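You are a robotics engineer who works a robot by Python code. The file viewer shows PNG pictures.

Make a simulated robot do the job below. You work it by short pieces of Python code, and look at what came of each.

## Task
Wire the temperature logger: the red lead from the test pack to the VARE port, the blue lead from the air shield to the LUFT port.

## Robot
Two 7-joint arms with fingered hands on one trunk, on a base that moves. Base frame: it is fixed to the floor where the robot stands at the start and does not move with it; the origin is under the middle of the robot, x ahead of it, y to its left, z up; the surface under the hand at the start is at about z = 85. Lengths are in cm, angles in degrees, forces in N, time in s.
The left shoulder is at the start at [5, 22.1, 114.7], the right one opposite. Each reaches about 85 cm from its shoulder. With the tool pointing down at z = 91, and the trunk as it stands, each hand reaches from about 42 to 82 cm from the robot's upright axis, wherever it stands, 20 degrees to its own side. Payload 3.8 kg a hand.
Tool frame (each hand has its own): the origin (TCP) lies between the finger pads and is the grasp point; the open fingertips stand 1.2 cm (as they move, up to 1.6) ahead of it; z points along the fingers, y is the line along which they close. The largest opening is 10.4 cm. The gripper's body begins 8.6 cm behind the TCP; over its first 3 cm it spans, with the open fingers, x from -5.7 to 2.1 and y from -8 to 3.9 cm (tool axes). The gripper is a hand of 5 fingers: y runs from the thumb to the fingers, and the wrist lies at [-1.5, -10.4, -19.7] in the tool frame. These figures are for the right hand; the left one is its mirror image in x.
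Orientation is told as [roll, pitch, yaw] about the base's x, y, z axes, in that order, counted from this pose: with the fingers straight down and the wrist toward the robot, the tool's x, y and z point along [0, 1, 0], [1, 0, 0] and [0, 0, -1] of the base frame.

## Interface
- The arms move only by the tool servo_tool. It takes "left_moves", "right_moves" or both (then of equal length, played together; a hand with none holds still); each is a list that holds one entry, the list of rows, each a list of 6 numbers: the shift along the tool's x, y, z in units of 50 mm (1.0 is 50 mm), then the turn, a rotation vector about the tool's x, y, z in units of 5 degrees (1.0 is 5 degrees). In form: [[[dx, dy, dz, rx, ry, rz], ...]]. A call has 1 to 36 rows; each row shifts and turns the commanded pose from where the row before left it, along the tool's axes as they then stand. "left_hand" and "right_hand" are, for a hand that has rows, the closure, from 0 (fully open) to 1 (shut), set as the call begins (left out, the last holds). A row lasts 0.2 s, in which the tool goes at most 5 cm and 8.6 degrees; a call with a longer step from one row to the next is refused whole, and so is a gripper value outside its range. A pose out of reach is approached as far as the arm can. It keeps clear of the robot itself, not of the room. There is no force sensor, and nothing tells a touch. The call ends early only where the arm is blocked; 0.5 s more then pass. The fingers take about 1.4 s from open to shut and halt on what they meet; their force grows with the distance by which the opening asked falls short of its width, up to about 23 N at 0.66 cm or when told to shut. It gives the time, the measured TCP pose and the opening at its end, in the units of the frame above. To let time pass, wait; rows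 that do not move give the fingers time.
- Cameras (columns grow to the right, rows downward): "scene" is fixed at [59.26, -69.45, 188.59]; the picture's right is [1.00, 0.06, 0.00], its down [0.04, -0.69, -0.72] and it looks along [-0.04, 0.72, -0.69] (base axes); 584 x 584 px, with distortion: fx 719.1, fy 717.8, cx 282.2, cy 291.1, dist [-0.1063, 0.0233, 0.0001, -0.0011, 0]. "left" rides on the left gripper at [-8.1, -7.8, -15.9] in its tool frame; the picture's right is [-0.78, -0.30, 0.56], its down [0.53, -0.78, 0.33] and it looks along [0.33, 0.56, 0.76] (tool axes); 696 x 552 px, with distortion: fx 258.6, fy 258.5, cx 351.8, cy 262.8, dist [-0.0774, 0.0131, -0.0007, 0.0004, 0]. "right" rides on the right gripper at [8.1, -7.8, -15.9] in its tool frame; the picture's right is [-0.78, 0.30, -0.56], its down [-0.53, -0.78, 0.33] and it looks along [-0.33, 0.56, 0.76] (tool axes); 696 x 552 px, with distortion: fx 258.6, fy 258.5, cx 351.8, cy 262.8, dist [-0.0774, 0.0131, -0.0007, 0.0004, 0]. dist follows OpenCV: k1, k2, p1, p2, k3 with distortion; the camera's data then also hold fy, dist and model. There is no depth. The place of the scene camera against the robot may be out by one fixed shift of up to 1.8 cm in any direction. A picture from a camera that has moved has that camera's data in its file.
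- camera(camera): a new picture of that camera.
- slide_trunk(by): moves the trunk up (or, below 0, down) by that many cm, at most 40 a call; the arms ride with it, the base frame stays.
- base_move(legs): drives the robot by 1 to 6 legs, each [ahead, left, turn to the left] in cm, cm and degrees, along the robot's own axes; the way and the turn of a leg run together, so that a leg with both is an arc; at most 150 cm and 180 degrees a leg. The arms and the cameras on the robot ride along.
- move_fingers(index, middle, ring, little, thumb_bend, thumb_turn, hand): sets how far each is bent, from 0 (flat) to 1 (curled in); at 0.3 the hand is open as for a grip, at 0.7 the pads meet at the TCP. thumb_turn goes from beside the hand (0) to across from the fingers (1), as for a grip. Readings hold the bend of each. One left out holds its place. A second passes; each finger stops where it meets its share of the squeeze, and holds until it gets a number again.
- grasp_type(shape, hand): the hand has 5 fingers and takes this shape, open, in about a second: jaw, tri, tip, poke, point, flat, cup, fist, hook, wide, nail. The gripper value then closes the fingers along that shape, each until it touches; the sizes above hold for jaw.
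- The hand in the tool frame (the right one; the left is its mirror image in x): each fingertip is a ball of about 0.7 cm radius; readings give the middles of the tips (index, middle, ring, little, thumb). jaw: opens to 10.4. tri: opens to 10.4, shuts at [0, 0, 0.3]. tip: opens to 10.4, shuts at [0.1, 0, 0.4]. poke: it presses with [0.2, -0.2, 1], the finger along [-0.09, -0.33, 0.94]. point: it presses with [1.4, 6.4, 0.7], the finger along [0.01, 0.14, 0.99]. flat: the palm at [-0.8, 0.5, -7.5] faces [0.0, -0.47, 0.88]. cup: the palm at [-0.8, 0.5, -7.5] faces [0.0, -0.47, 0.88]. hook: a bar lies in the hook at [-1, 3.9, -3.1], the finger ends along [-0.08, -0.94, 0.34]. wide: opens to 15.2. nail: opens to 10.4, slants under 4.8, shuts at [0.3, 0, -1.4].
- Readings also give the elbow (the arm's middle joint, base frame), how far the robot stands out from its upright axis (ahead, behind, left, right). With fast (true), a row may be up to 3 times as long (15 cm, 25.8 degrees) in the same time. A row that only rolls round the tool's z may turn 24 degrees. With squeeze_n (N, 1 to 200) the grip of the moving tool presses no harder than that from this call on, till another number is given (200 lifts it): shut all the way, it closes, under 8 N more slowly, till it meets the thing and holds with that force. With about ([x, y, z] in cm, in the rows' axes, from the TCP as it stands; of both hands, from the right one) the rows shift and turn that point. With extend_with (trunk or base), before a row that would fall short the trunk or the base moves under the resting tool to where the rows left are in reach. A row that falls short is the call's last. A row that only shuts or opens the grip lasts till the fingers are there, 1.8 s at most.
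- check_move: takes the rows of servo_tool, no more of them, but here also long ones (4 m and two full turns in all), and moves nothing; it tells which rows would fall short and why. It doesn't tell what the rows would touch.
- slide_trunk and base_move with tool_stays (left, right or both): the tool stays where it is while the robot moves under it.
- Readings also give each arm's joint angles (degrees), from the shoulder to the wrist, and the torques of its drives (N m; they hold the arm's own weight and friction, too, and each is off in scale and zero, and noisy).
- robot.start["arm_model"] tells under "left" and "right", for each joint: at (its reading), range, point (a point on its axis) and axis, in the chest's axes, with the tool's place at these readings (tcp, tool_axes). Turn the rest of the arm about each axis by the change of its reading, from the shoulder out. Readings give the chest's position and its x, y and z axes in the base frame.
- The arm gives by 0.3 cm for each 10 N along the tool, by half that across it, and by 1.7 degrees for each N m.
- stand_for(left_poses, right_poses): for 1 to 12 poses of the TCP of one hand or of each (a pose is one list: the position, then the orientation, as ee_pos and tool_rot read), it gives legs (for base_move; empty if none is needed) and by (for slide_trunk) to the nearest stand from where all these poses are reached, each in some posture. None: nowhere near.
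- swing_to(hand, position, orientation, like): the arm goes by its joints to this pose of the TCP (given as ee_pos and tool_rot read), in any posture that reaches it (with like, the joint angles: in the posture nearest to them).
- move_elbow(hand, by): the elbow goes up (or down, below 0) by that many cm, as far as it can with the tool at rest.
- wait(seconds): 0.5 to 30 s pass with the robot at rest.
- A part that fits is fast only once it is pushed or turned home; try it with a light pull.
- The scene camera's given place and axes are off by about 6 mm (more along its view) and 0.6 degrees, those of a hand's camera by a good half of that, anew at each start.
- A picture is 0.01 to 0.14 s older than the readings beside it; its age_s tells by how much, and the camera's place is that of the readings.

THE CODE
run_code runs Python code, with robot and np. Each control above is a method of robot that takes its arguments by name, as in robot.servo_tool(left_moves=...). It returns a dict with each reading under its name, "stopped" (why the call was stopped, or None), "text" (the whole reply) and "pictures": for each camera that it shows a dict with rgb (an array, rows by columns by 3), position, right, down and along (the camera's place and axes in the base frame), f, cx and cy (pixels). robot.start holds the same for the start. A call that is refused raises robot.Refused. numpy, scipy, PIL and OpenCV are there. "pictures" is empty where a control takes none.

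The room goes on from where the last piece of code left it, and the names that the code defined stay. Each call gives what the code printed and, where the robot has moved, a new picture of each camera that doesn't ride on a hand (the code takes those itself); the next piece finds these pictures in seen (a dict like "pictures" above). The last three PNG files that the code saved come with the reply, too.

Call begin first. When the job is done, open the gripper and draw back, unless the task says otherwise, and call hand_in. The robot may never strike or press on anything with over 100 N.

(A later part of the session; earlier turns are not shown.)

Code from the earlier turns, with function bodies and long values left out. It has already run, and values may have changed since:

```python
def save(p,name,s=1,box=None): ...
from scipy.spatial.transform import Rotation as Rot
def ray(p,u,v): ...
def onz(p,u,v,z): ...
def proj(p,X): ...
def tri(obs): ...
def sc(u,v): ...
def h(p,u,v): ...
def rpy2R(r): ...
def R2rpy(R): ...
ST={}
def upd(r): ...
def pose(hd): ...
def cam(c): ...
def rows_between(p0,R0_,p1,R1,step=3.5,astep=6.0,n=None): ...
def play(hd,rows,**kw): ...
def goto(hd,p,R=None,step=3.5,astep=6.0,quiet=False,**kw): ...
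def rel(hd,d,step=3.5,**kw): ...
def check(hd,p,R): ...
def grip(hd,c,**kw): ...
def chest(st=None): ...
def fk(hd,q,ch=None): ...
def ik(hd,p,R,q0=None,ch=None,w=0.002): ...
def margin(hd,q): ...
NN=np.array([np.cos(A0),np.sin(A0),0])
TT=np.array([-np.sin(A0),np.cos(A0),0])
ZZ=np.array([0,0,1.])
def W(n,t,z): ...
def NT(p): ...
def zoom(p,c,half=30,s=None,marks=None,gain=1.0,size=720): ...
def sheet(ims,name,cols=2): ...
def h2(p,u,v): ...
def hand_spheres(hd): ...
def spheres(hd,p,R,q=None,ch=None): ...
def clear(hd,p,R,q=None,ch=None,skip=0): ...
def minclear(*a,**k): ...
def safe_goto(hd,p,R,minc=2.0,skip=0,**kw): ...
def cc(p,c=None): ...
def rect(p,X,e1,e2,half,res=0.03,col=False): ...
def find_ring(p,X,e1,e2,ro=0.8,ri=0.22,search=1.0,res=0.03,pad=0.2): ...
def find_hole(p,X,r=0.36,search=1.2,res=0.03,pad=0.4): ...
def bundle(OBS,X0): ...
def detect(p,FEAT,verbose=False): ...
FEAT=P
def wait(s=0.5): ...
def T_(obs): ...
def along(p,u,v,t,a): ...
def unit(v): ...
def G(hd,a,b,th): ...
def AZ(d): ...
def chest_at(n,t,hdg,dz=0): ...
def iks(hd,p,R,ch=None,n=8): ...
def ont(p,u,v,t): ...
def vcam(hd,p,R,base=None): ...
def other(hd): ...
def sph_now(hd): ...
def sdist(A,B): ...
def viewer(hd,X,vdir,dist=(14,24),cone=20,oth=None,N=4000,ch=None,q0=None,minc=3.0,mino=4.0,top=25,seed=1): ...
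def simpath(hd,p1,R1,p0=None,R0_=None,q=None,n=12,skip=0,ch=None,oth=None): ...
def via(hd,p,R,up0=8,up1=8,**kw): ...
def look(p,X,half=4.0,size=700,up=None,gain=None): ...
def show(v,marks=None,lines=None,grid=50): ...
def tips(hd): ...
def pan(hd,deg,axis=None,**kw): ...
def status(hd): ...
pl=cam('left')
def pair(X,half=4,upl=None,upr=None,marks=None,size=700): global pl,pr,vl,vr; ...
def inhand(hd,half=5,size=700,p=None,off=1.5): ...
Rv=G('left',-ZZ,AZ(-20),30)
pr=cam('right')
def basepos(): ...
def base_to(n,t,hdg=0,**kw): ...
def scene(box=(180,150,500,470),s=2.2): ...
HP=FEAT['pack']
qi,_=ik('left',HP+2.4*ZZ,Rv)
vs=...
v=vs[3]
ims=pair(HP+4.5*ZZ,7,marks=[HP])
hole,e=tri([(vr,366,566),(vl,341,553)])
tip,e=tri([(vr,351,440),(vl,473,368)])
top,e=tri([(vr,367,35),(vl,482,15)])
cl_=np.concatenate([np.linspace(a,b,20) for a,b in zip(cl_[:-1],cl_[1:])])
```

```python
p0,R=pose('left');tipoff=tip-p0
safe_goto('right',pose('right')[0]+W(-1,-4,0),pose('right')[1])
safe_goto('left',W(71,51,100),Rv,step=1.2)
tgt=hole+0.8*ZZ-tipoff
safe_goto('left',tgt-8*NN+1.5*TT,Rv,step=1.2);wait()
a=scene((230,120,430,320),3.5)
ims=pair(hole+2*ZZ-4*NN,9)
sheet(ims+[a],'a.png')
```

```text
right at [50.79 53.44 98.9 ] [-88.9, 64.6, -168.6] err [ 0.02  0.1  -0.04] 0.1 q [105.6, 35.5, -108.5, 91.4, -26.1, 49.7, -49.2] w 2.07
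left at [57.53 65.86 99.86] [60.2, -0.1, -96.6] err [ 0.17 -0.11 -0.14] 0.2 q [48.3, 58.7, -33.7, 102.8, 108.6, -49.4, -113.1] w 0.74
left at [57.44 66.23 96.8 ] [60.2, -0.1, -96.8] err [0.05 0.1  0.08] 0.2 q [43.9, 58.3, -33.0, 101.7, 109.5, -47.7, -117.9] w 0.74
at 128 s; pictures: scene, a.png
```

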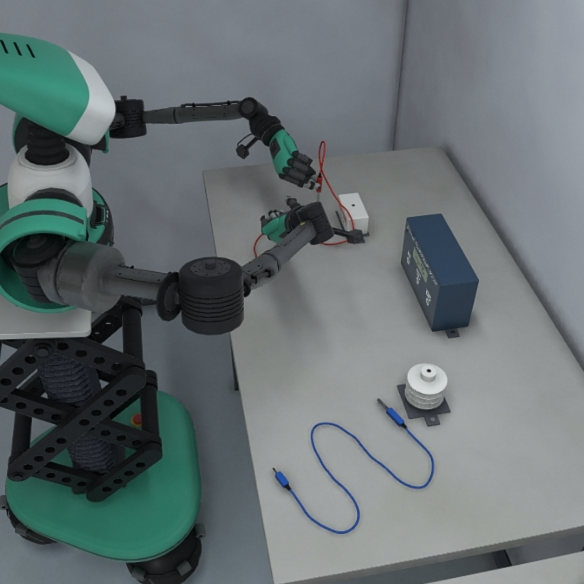

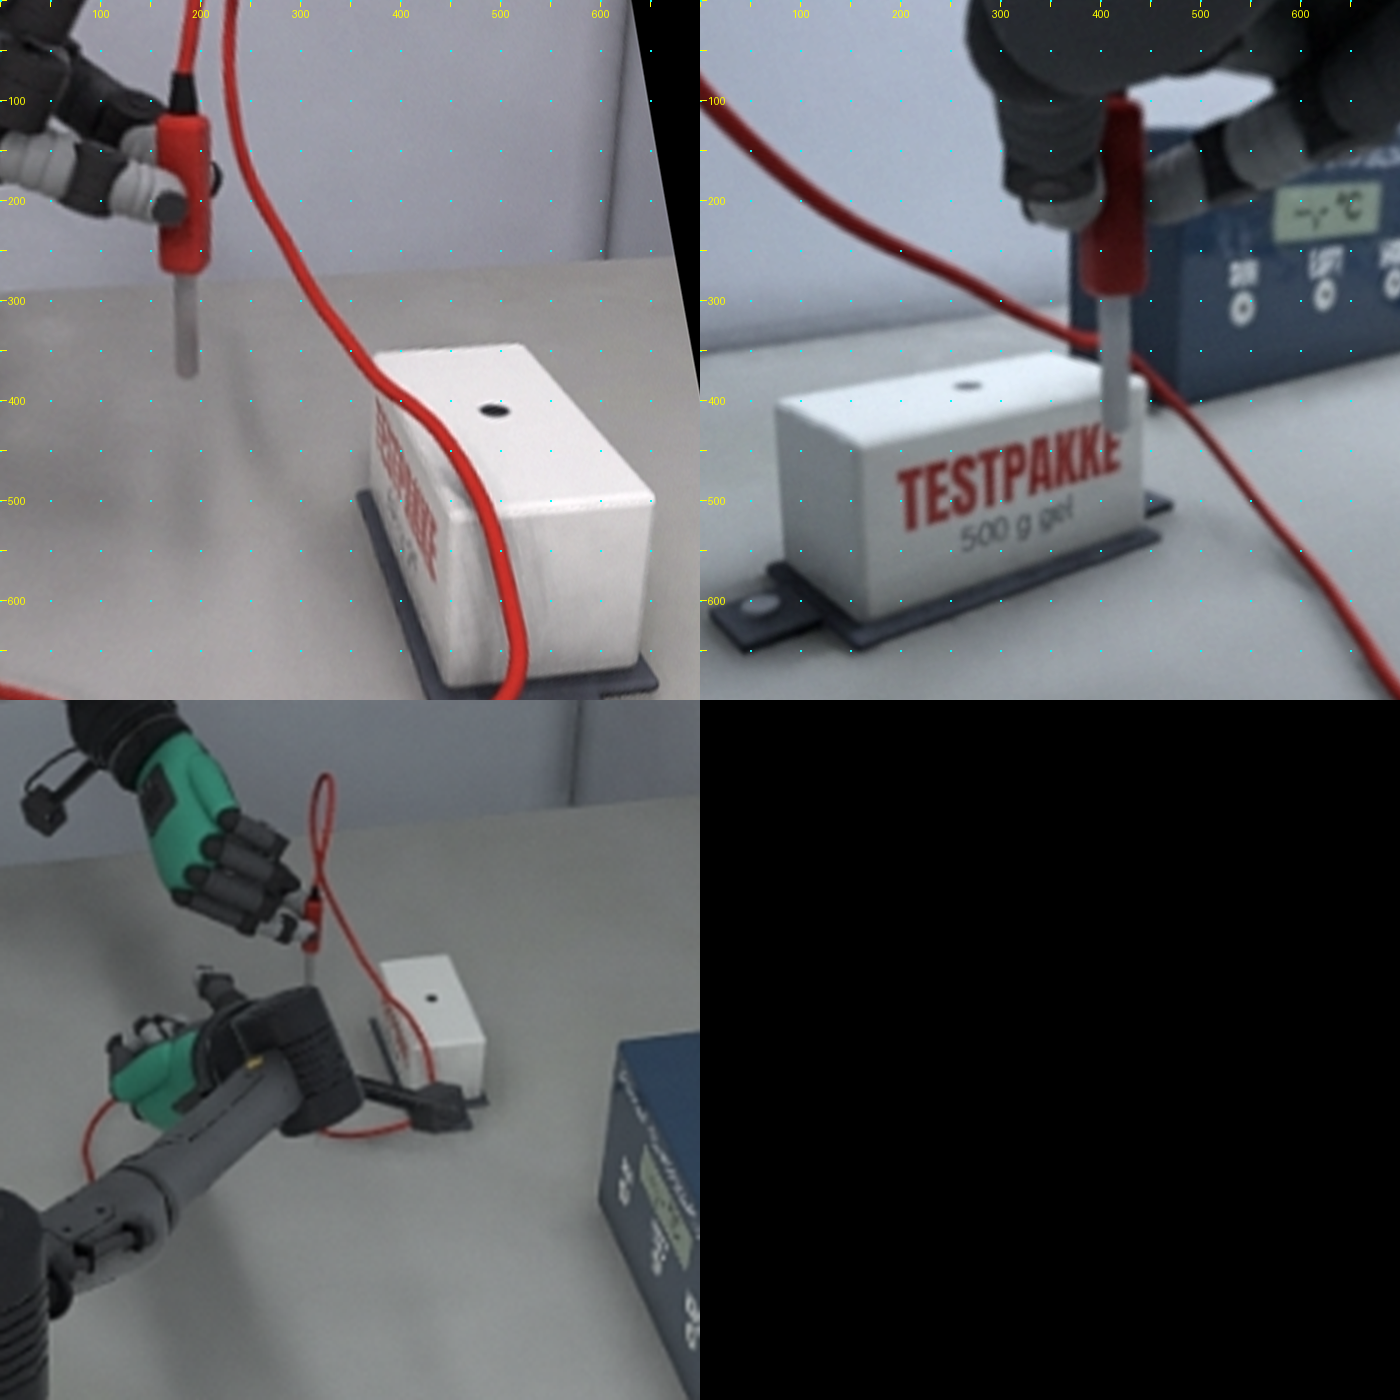

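```python
p,R=pose('right');safe_goto('right',p+W(0,-14,2),R)
safe_goto('left',W(68,50,101),Rv,step=1.2)
Rv2=G('left',-ZZ,AZ(20),30)
safe_goto('left',W(68,50,101),Rv2,step=1.2,astep=3);wait()
a=scene((230,120,430,320),3.5)
ims=pair(W(72,49,95),12)
sheet(ims+[a],'a.png')
```

```text
right at [ 54.25  39.95 100.85] [-88.8, 64.7, -168.5] err [ 0.23  0.09 -0.05] 0.1 q [106.4, 54.1, -107.5, 93.4, -27.5, 65.0, -55.6] w 2.07
left at [ 54.49  64.25 101.02] [60.2, -0.1, -96.6] err [-0.18 -0.05  0.02] 0.2 q [43.3, 63.8, -31.0, 111.1, 108.5, -46.0, -109.3] w 0.73
left at [ 54.76  64.28 101.17] [59.9, 0.1, -57.1] err [ 0.09 -0.02  0.17] 0.4 q [45.2, 57.8, -37.5, 129.9, 32.3, -54.8, -29.0] w 0.74
at 135 s; pictures: scene, a.png
```

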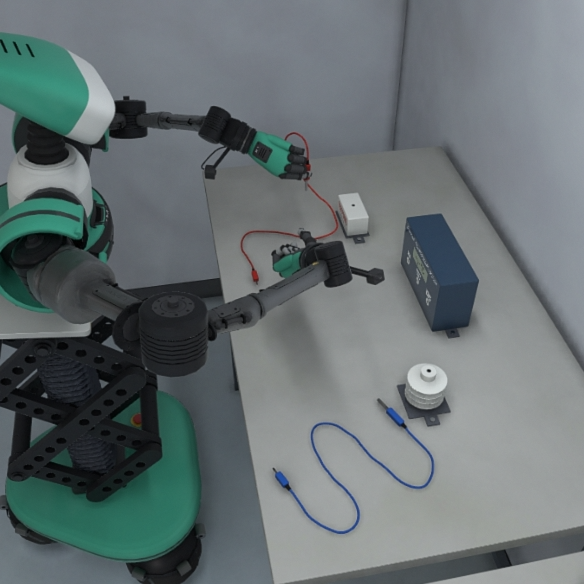

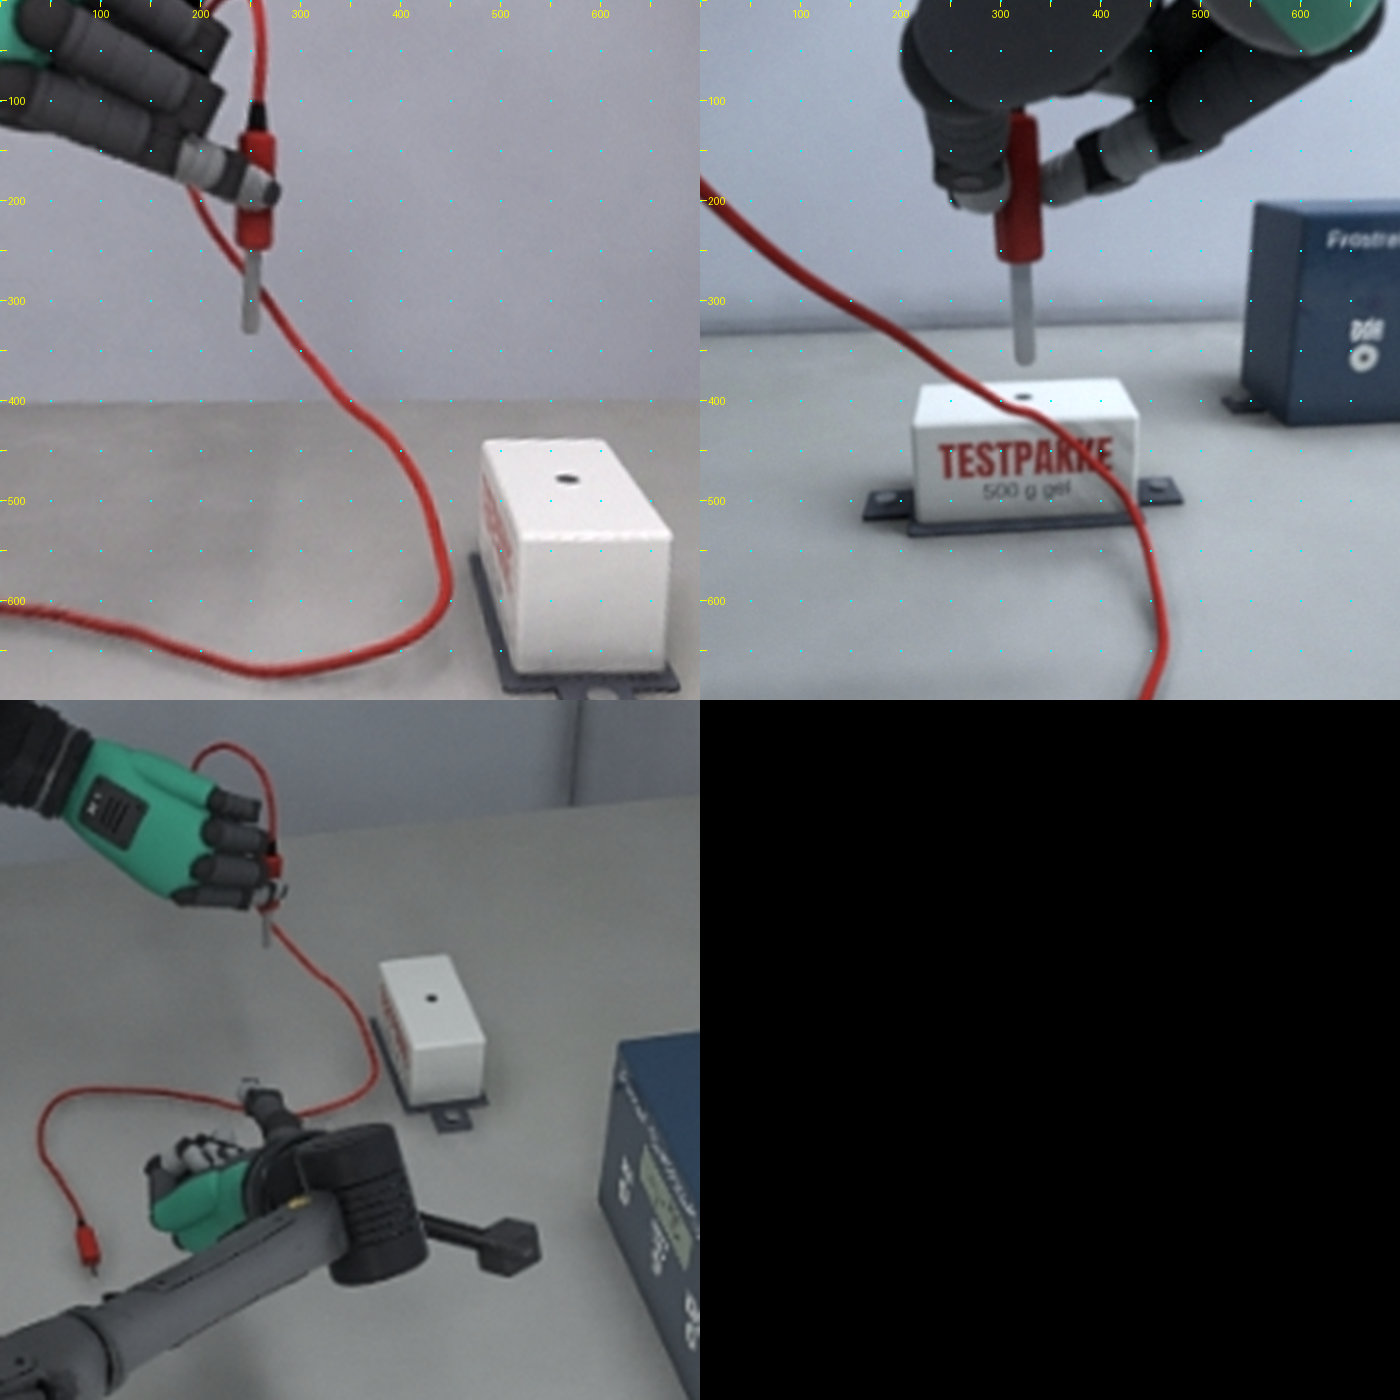

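```python
safe_goto('left',W(74,49.5,100),Rv2,step=1.0)
safe_goto('left',W(79.4,49.5,99.5),Rv2,step=1.0);wait()
a=scene((230,120,430,320),3.5)
ims=pair(W(79,49.5,94),8)
sheet(ims+[a],'a.png')
```

```text
left at [60.5  65.04 99.94] [60.1, 0.0, -56.7] err [-0.13 -0.16 -0.06] 0.1 q [50.5, 49.2, -41.4, 116.8, 31.8, -52.0, -34.9] w 0.74
left at [66.   66.46 99.46] [60.1, 0.1, -56.7] err [ 0.12  0.02 -0.04] 0.1 q [56.3, 42.7, -44.0, 103.3, 34.8, -48.1, -41.7] w 0.74
at 139 s; pictures: scene, a.png
```

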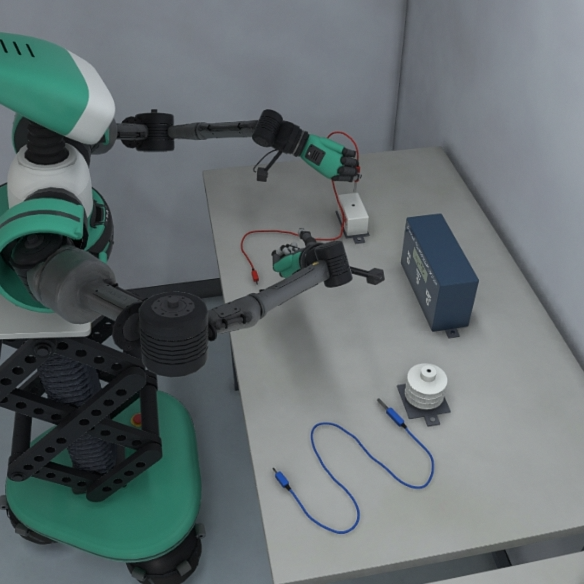

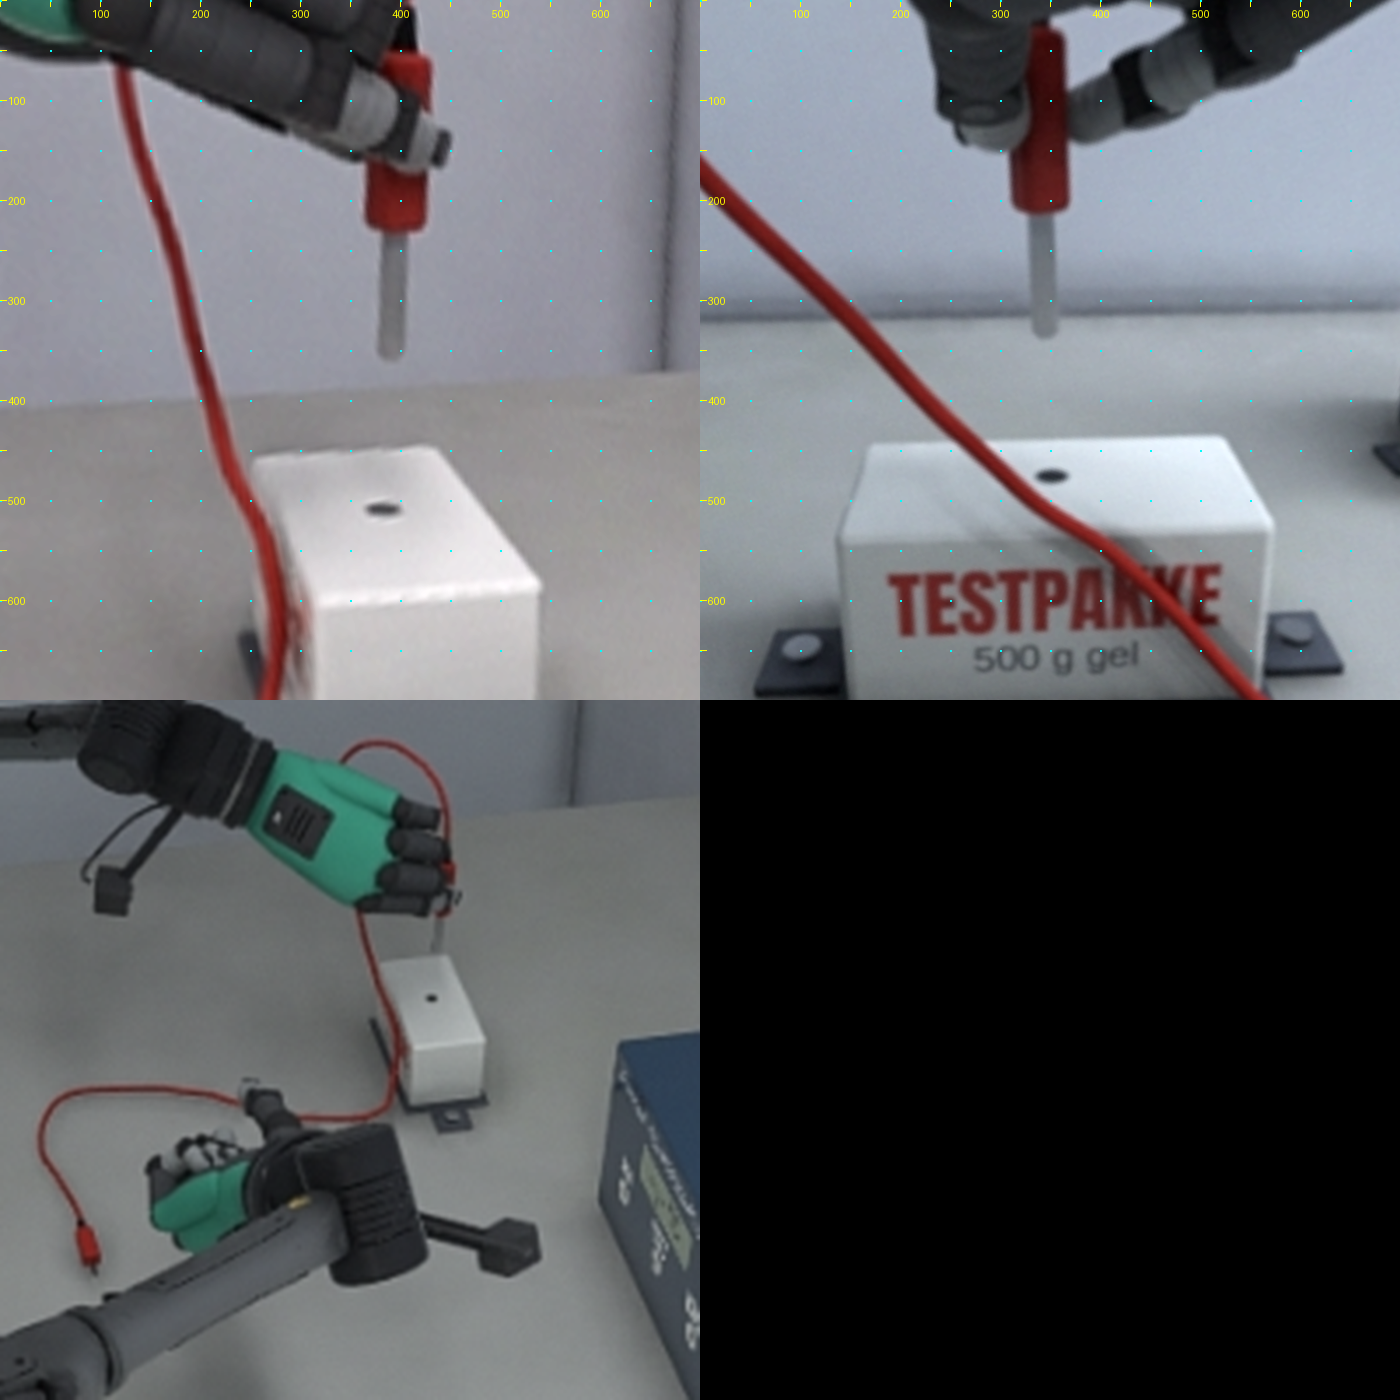

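```python
qi,_=ik('left',HP+2.4*ZZ,Rv2)
vs=viewer('right',HP+2*ZZ,W(0.2,1,-0.4),oth=[sph_now('left'),spheres('left',HP+2.4*ZZ,Rv2,qi)],N=12000,dist=(15,27),minc=4,mino=4.5,top=60,cone=22)
```

```text
0 D 23.7 dir [ 0.18  0.86 -0.48] (82, 168) turn 21 [62.49 41.53 97.59] [ 103.   27. -107.   78.  -30.   61.  -68.] ('table', (7.4, 4)) oth 4.7
1 D 23.8 dir [ 0.07  0.9  -0.43] (77, 244) turn 19 [64.47 39.83 96.49] [ 103.   22. -109.   67.  -29.   71.  -64.] ('logger', (6.7, 14)) oth 5.3
2 D 23.3 dir [ 0.02  0.92 -0.39] (128, 221) turn 27 [66.1  39.76 94.83] [  98.   22. -106.   64.  -29.   68.  -80.] ('table', (4.5, 4)) oth 5.1
3 D 23.6 dir [ 0.21  0.85 -0.48] (102, 138) turn 30 [62.11 41.39 96.36] [ 100.   29. -106.   81.  -33.   56.  -77.] ('table', (6.0, 4)) oth 5.5
4 D 22.6 dir [ 0.    0.88 -0.48] (143, 69) turn 37 [ 63.99  39.95 100.49] [ 94.  19. -99.  55. -20.  82. -92.] ('logger', (5.4, 14)) oth 5.9
at 139 s; pictures: none, as the robot has not moved
```

```python
v=vs[0]
via('right',v['p'],v['R'],up0=0,up1=2)
rel('left',-2.3*ZZ,step=0.8);wait();status('left')
ims=pair(hole+3.2*ZZ,5)
sheet(ims,'a.png')
```

```text
right at [62.37 41.37 97.56] [103.0, 27.1, -106.7, 78.5, -29.8, 60.9, -67.5]
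[79.43 49.6  97.03] [60.2, 0.1, -56.8] w 0.74 [-0.14, 1.04, 0.4] [-0.08, -1.35, 0.33] [10.86, 3.07, 8.41, 3.38, -0.15, 0.76, 0.06]
at 143 s; pictures: scene, a.png
```

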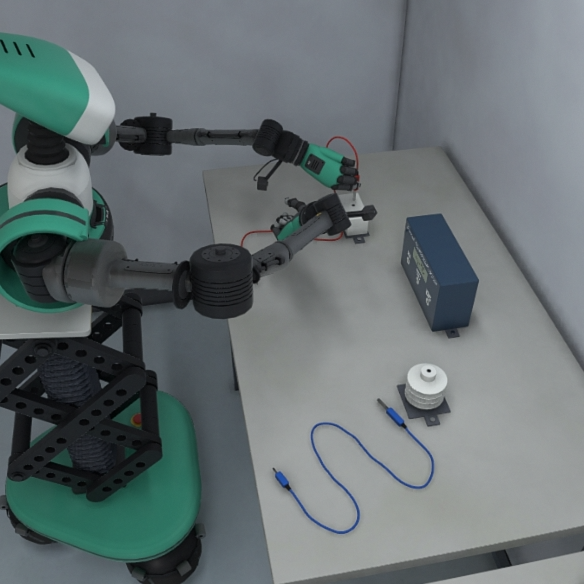

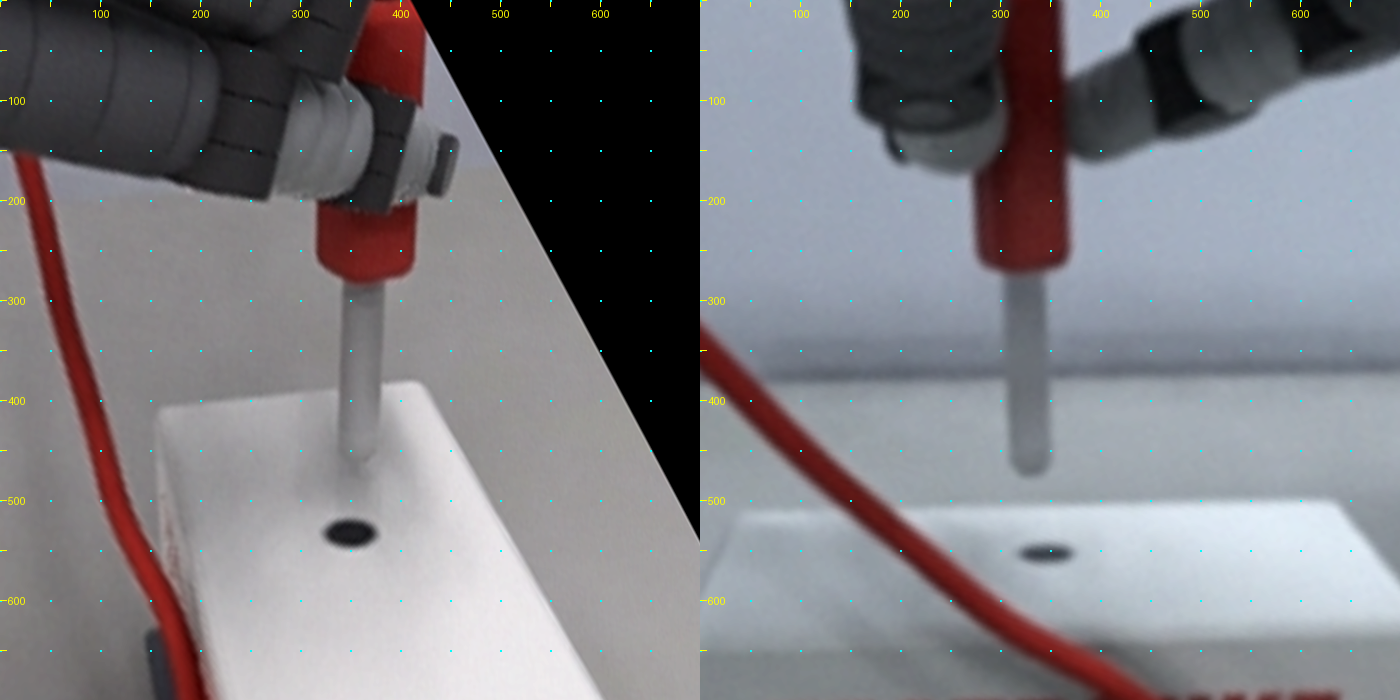

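```python
def axis2(v1,a1,b1,v2,a2,b2):
    n1=np.cross(ray(v1,*a1)[1],ray(v1,*b1)[1]);n2=np.cross(ray(v2,*a2)[1],ray(v2,*b2)[1]);a=unit(np.cross(n1,n2))
    d=tri([(v1,*a1),(v2,*a2)])[0]-tri([(v1,*b1),(v2,*b2)])[0]
    return a if a@d>0 else -a
def adjust(hd,tip,ax,tip_to,ax_to,step=0.5,**kw):
    p,R=pose(hd);Q=Rot.align_vectors([ax_to],[ax])[0].as_matrix()
    p1=tip_to+Q@(p-tip)
    return play(hd,rows_between(p,R,p1,Q@R,step,2.0),**kw)
hole,e=tri([(vr,350.5,533),(vl,345.5,553)]);tip,e2=tri([(vr,358,467),(vl,330,477)])
ax=axis2(vr,(358,460),(363.5,285),vl,(330,465),(323,272))
print(NT(hole),e,NT(tip-hole),e2,NT(ax))
adjust('left',tip,ax,hole+0.35*ZZ,-ZZ);wait();status('left')
sheet(pair(hole+1.8*ZZ,3.5),'a.png')
```

```text
[79.82 49.49 90.38] [0.02, 0.02] [0.17 0.19 1.08] [0.07, 0.07] [-0.03 -0.03 -1.  ]
[79.16 49.19 96.3 ] [62.0, 1.0, -56.7] w 0.74 [-0.14, 1.04, 0.4] [-0.08, -1.35, 0.33] [10.33, 2.74, 8.04, 3.36, -0.2, 0.76, 0.03]
at 145 s; pictures: scene, a.png
```

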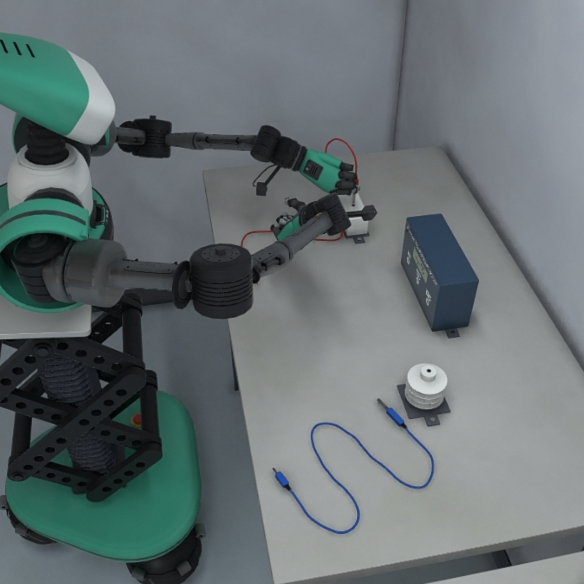

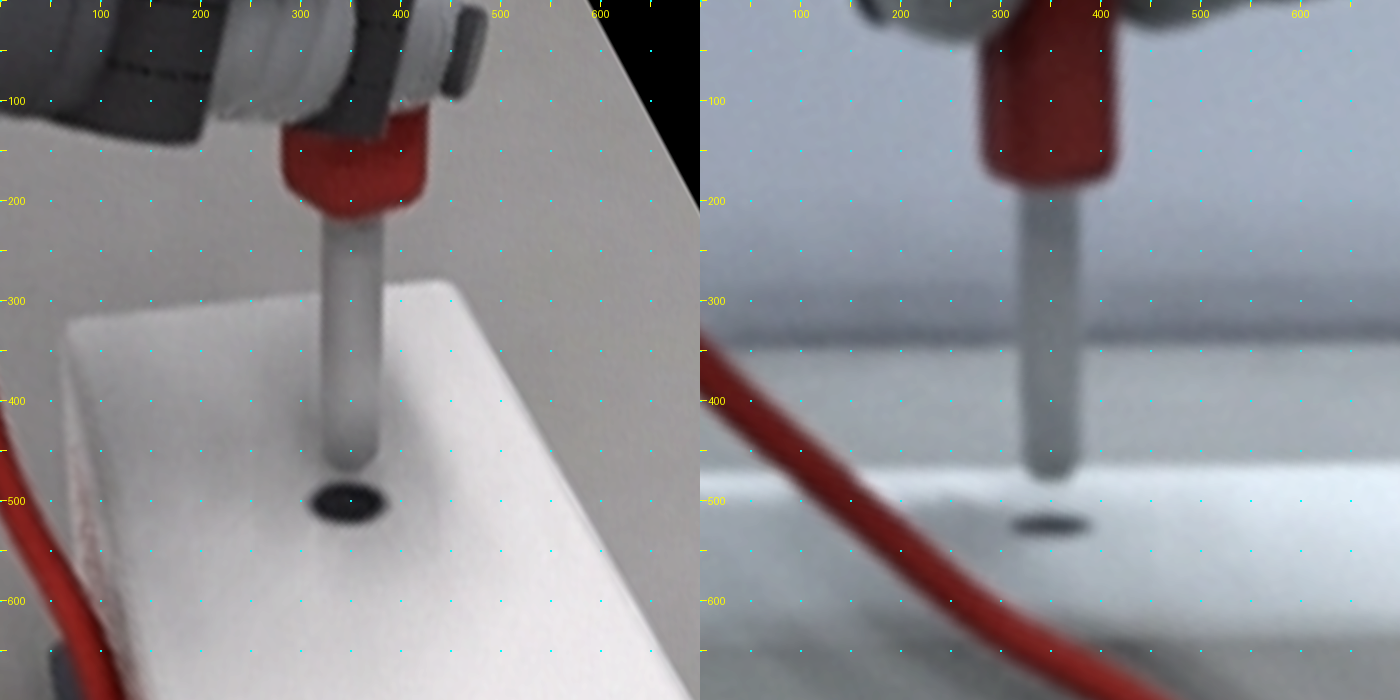

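```python
rel('left',-1.2*ZZ,step=0.2);wait();status('left')
ims=pair(hole+1.8*ZZ,3.5,size=600)
rel('left',-1.2*ZZ,step=0.2);wait();status('left')
ims+=pair(hole+1.8*ZZ,3.5,size=600)
sheet(ims,'a.png')
```

```text
[79.07 49.33 95.15] [62.0, 1.0, -56.7] w 0.74 [-0.14, 1.04, 0.4] [-0.08, -1.35, 0.33] [10.43, 3.21, 8.38, 3.61, -0.22, 0.76, 0.04]
[79.1  49.16 94.15] [62.1, 0.9, -56.7] w 0.77 [-0.08, 0.92, 0.4] [-0.01, -1.04, 0.16] [9.5, 3.51, 6.84, 2.9, -0.01, 0.42, 0.12]
at 149 s; pictures: scene, a.png
```

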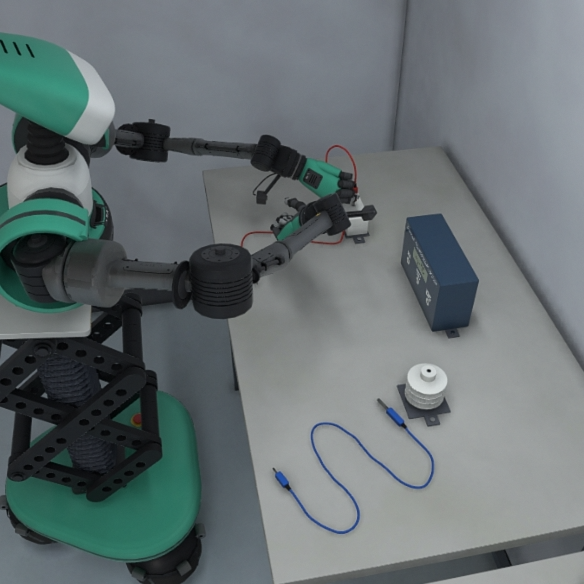

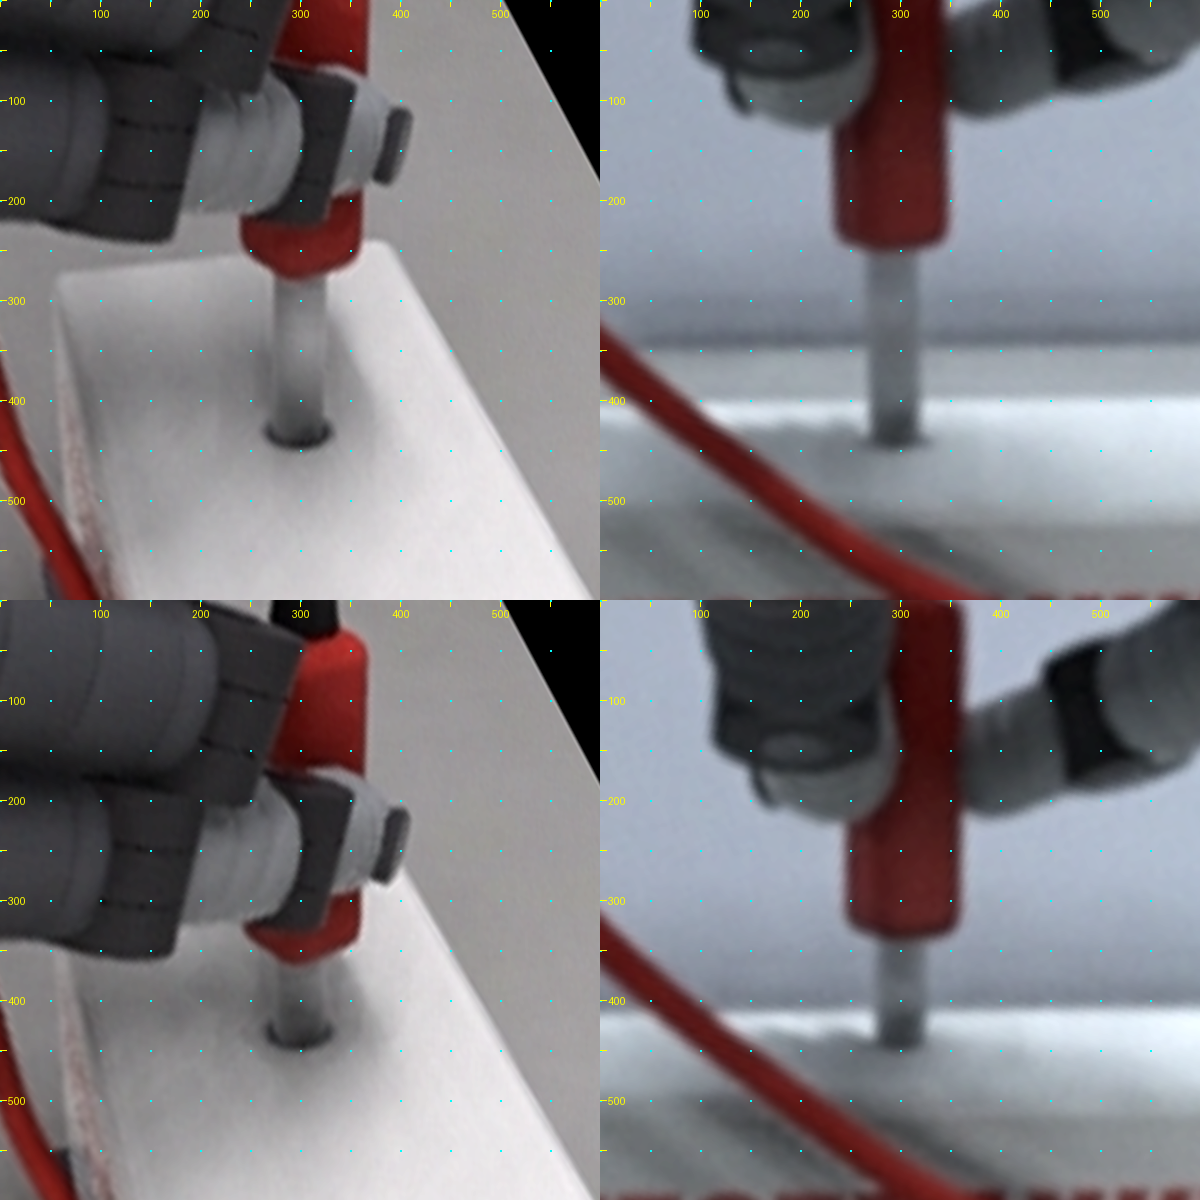

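```python
grip('left',1.0,squeeze_n=18);wait();status('left')
ims=pair(hole+1.8*ZZ,3.5,size=500)
for i in range(2):
    rel('left',-0.65*ZZ,step=0.15);wait();status('left')
    ims+=pair(hole+1.8*ZZ,3.5,size=500)
sheet(ims[0::2]+ims[1::2],'a.png',3)
```

```text
[79.09 49.24 94.07] [62.3, 1.3, -56.6] w 0.58 [-0.27, 0.96, 0.55] [-0.11, -1.22, 0.23] [11.13, 2.63, 8.5, 3.45, -0.23, 0.91, -0.02]
[79.08 49.27 93.69] [62.6, 1.2, -56.6] w 0.69 [-0.09, 0.95, 0.41] [-0.11, -1.22, 0.23] [8.41, 3.27, 5.9, 2.36, 0.18, 0.21, 0.23]
[79.04 49.15 92.92] [62.7, 1.3, -56.7] w 0.68 [-0.09, 0.95, 0.41] [-0.1, -1.05, 0.24] [8.26, 2.89, 5.49, 2.37, 0.21, 0.23, 0.29]
at 154 s; pictures: scene, a.png
```

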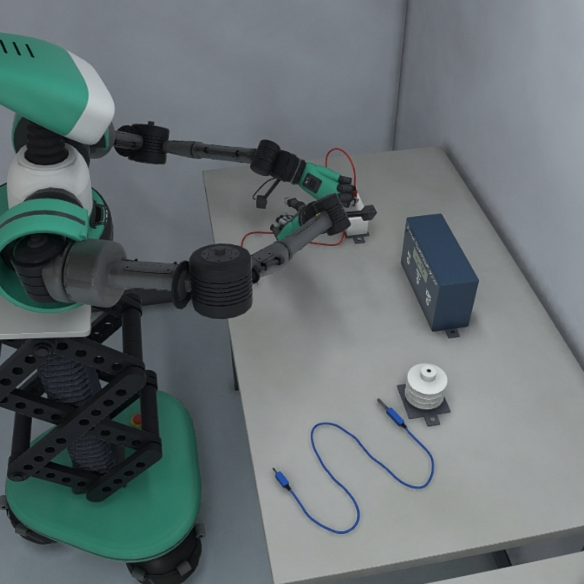

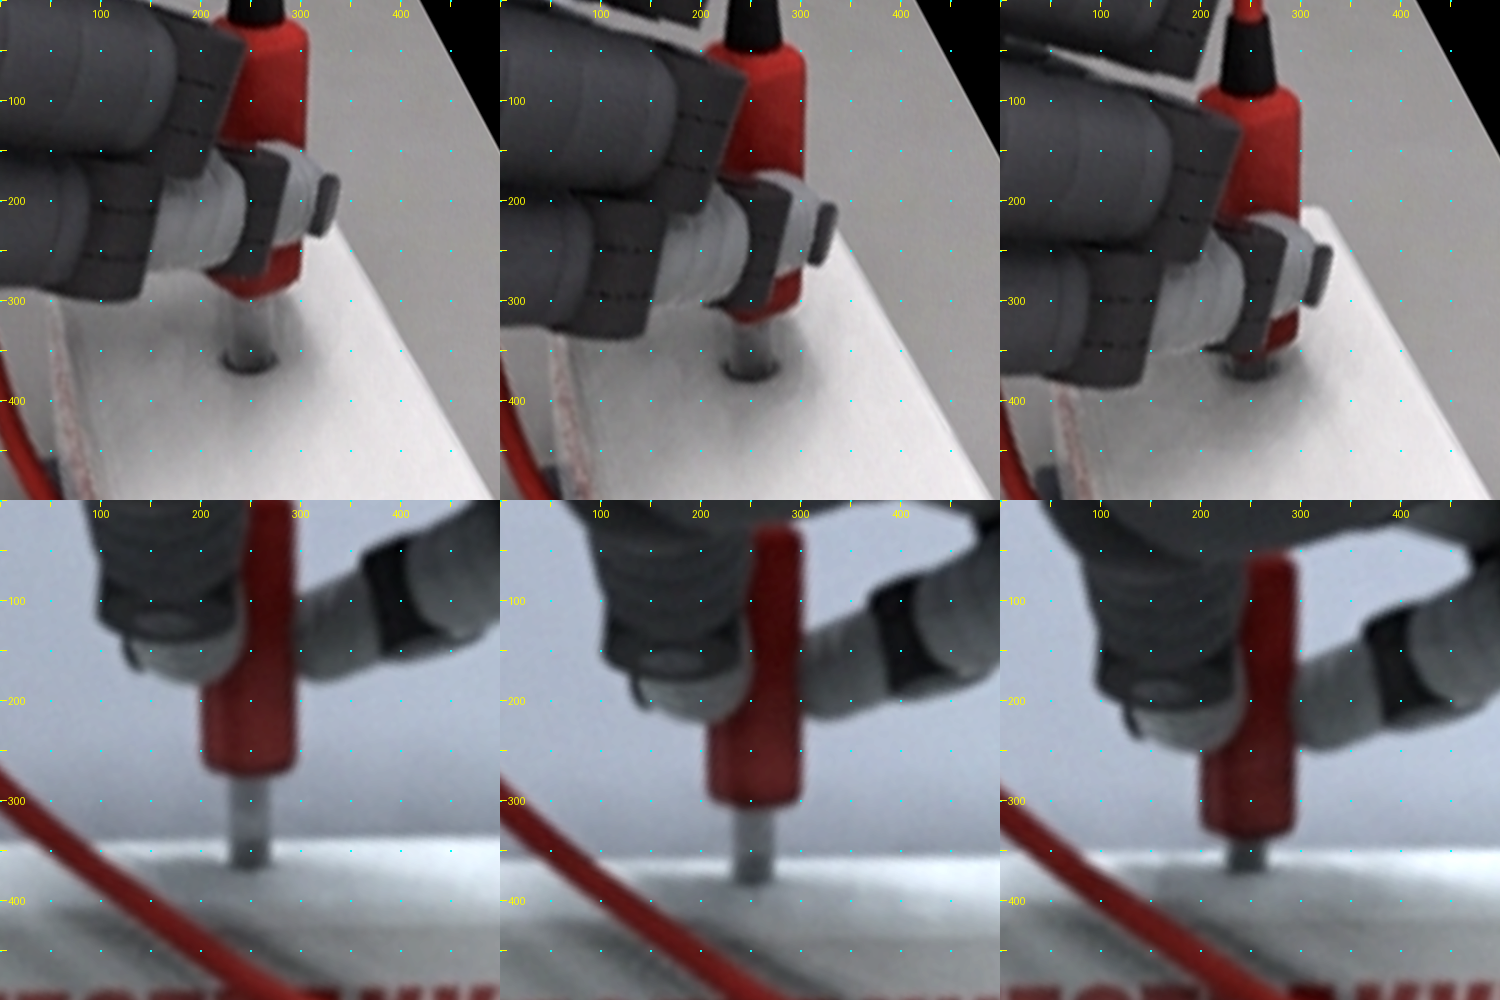

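```python
def jac(hd):
    q=np.array(ST[hd+'_joint angles'],float);t0=fk(hd,q)[0];J=[]
    for i in range(7):
        d=q.copy();d[i]+=0.1;J.append((fk(hd,d)[0]-t0)/100/np.radians(0.1))
    return np.array(J)
def force(hd,tau0):
    w=np.array([1,1,1,2,5,5,5.])
    return NT(np.linalg.lstsq(jac(hd)*w[:,None],-(np.array(ST[hd+'_joint torques'])-tau0)*w,rcond=None)[0])
tau0=np.array([10.4,3.0,8.2,3.5,-0.21,0.76,0.035])
print(force('left',tau0));ims=[]
for d in (0.45,0.25,0.2):
    rel('left',-d*ZZ,step=0.1);wait();status('left');print(force('left',tau0))
    ims+=pair(hole+1.5*ZZ,3.0,size=500)
sheet(ims[0::2]+ims[1::2],'a.png',3)
```

```text
[-0.83  0.81  4.49]
[79.04 49.34 92.58] [62.7, 1.1, -56.6] w 0.68 [-0.09, 0.95, 0.41] [-0.1, -1.05, 0.24] [7.76, 3.42, 5.06, 2.26, 0.21, 0.15, 0.32]
[-0.37  0.51  4.82]
[79.02 49.35 92.54] [62.8, 1.1, -56.7] w 0.68 [-0.09, 0.95, 0.41] [-0.1, -1.05, 0.24] [6.72, 3.73, 4.47, 1.52, 0.31, -0.28, 0.38]
[ 0.08 -0.3   6.51]
[78.93 49.31 92.53] [63.1, 1.1, -56.8] w 0.68 [-0.03, 0.98, 0.32] [-0.04, -1.12, 0.23] [5.32, 3.7, 3.17, 0.92, 0.56, -0.62, 0.39]
[ 0.13 -0.08  8.86]
at 159 s; pictures: scene, a.png
```

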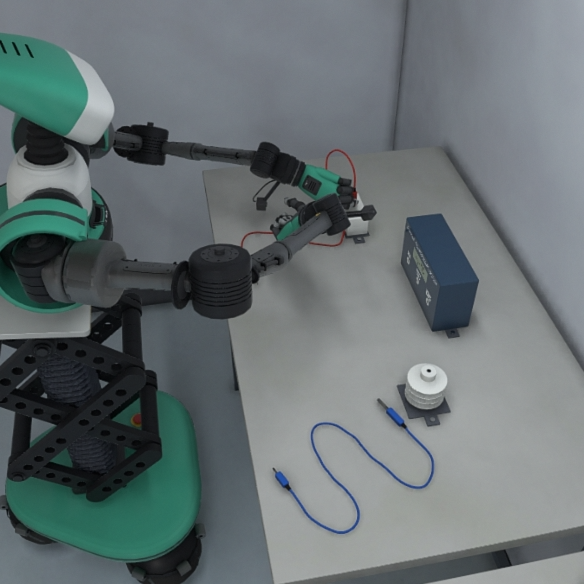

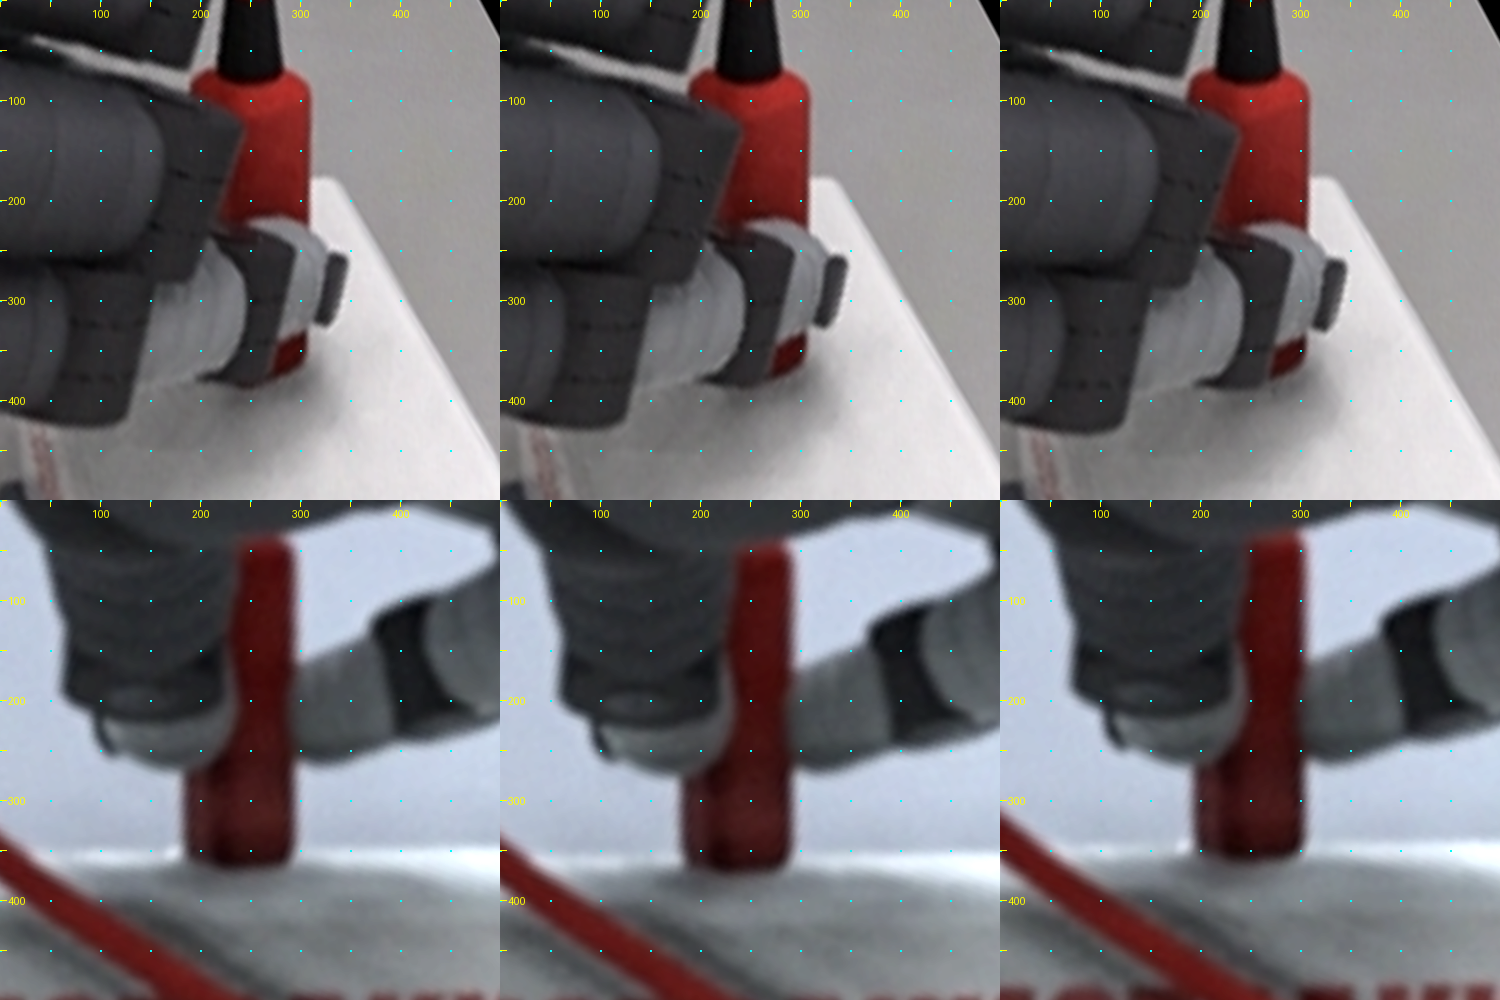

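```python
rel('left',-0.3*ZZ,step=0.1);wait();print(force('left',tau0),NT(pose('left')[0]))
ims=pair(hole+1.5*ZZ,3.0,size=500)
for i in range(10):
    rel('left',0.2*ZZ,step=0.1);wait();F=force('left',tau0);print(F,NT(pose('left')[0]))
    if F[2]<-1.0: break
ims+=pair(hole+1.5*ZZ,3.0,size=500)
sheet(ims,'a.png')
```

```text
[ 0.28  0.39 11.28] [78.98 49.21 92.4 ]
[ 0.96 -0.18  9.06] [78.98 49.21 92.44]
[0.36 0.84 7.71] [79.01 49.19 92.45]
[ 0.34 -0.02  5.64] [79.13 49.18 92.45]
[ 0.09 -0.74  4.03] [79.13 49.16 92.48]
[ 0.03 -0.    2.45] [79.21 49.26 92.48]
[ 0.07 -1.86 -0.87] [79.22 49.31 92.54]
[ 2.93 -1.62 -5.6 ] [79.04 49.21 92.82]
at 170 s; pictures: scene, a.png
```

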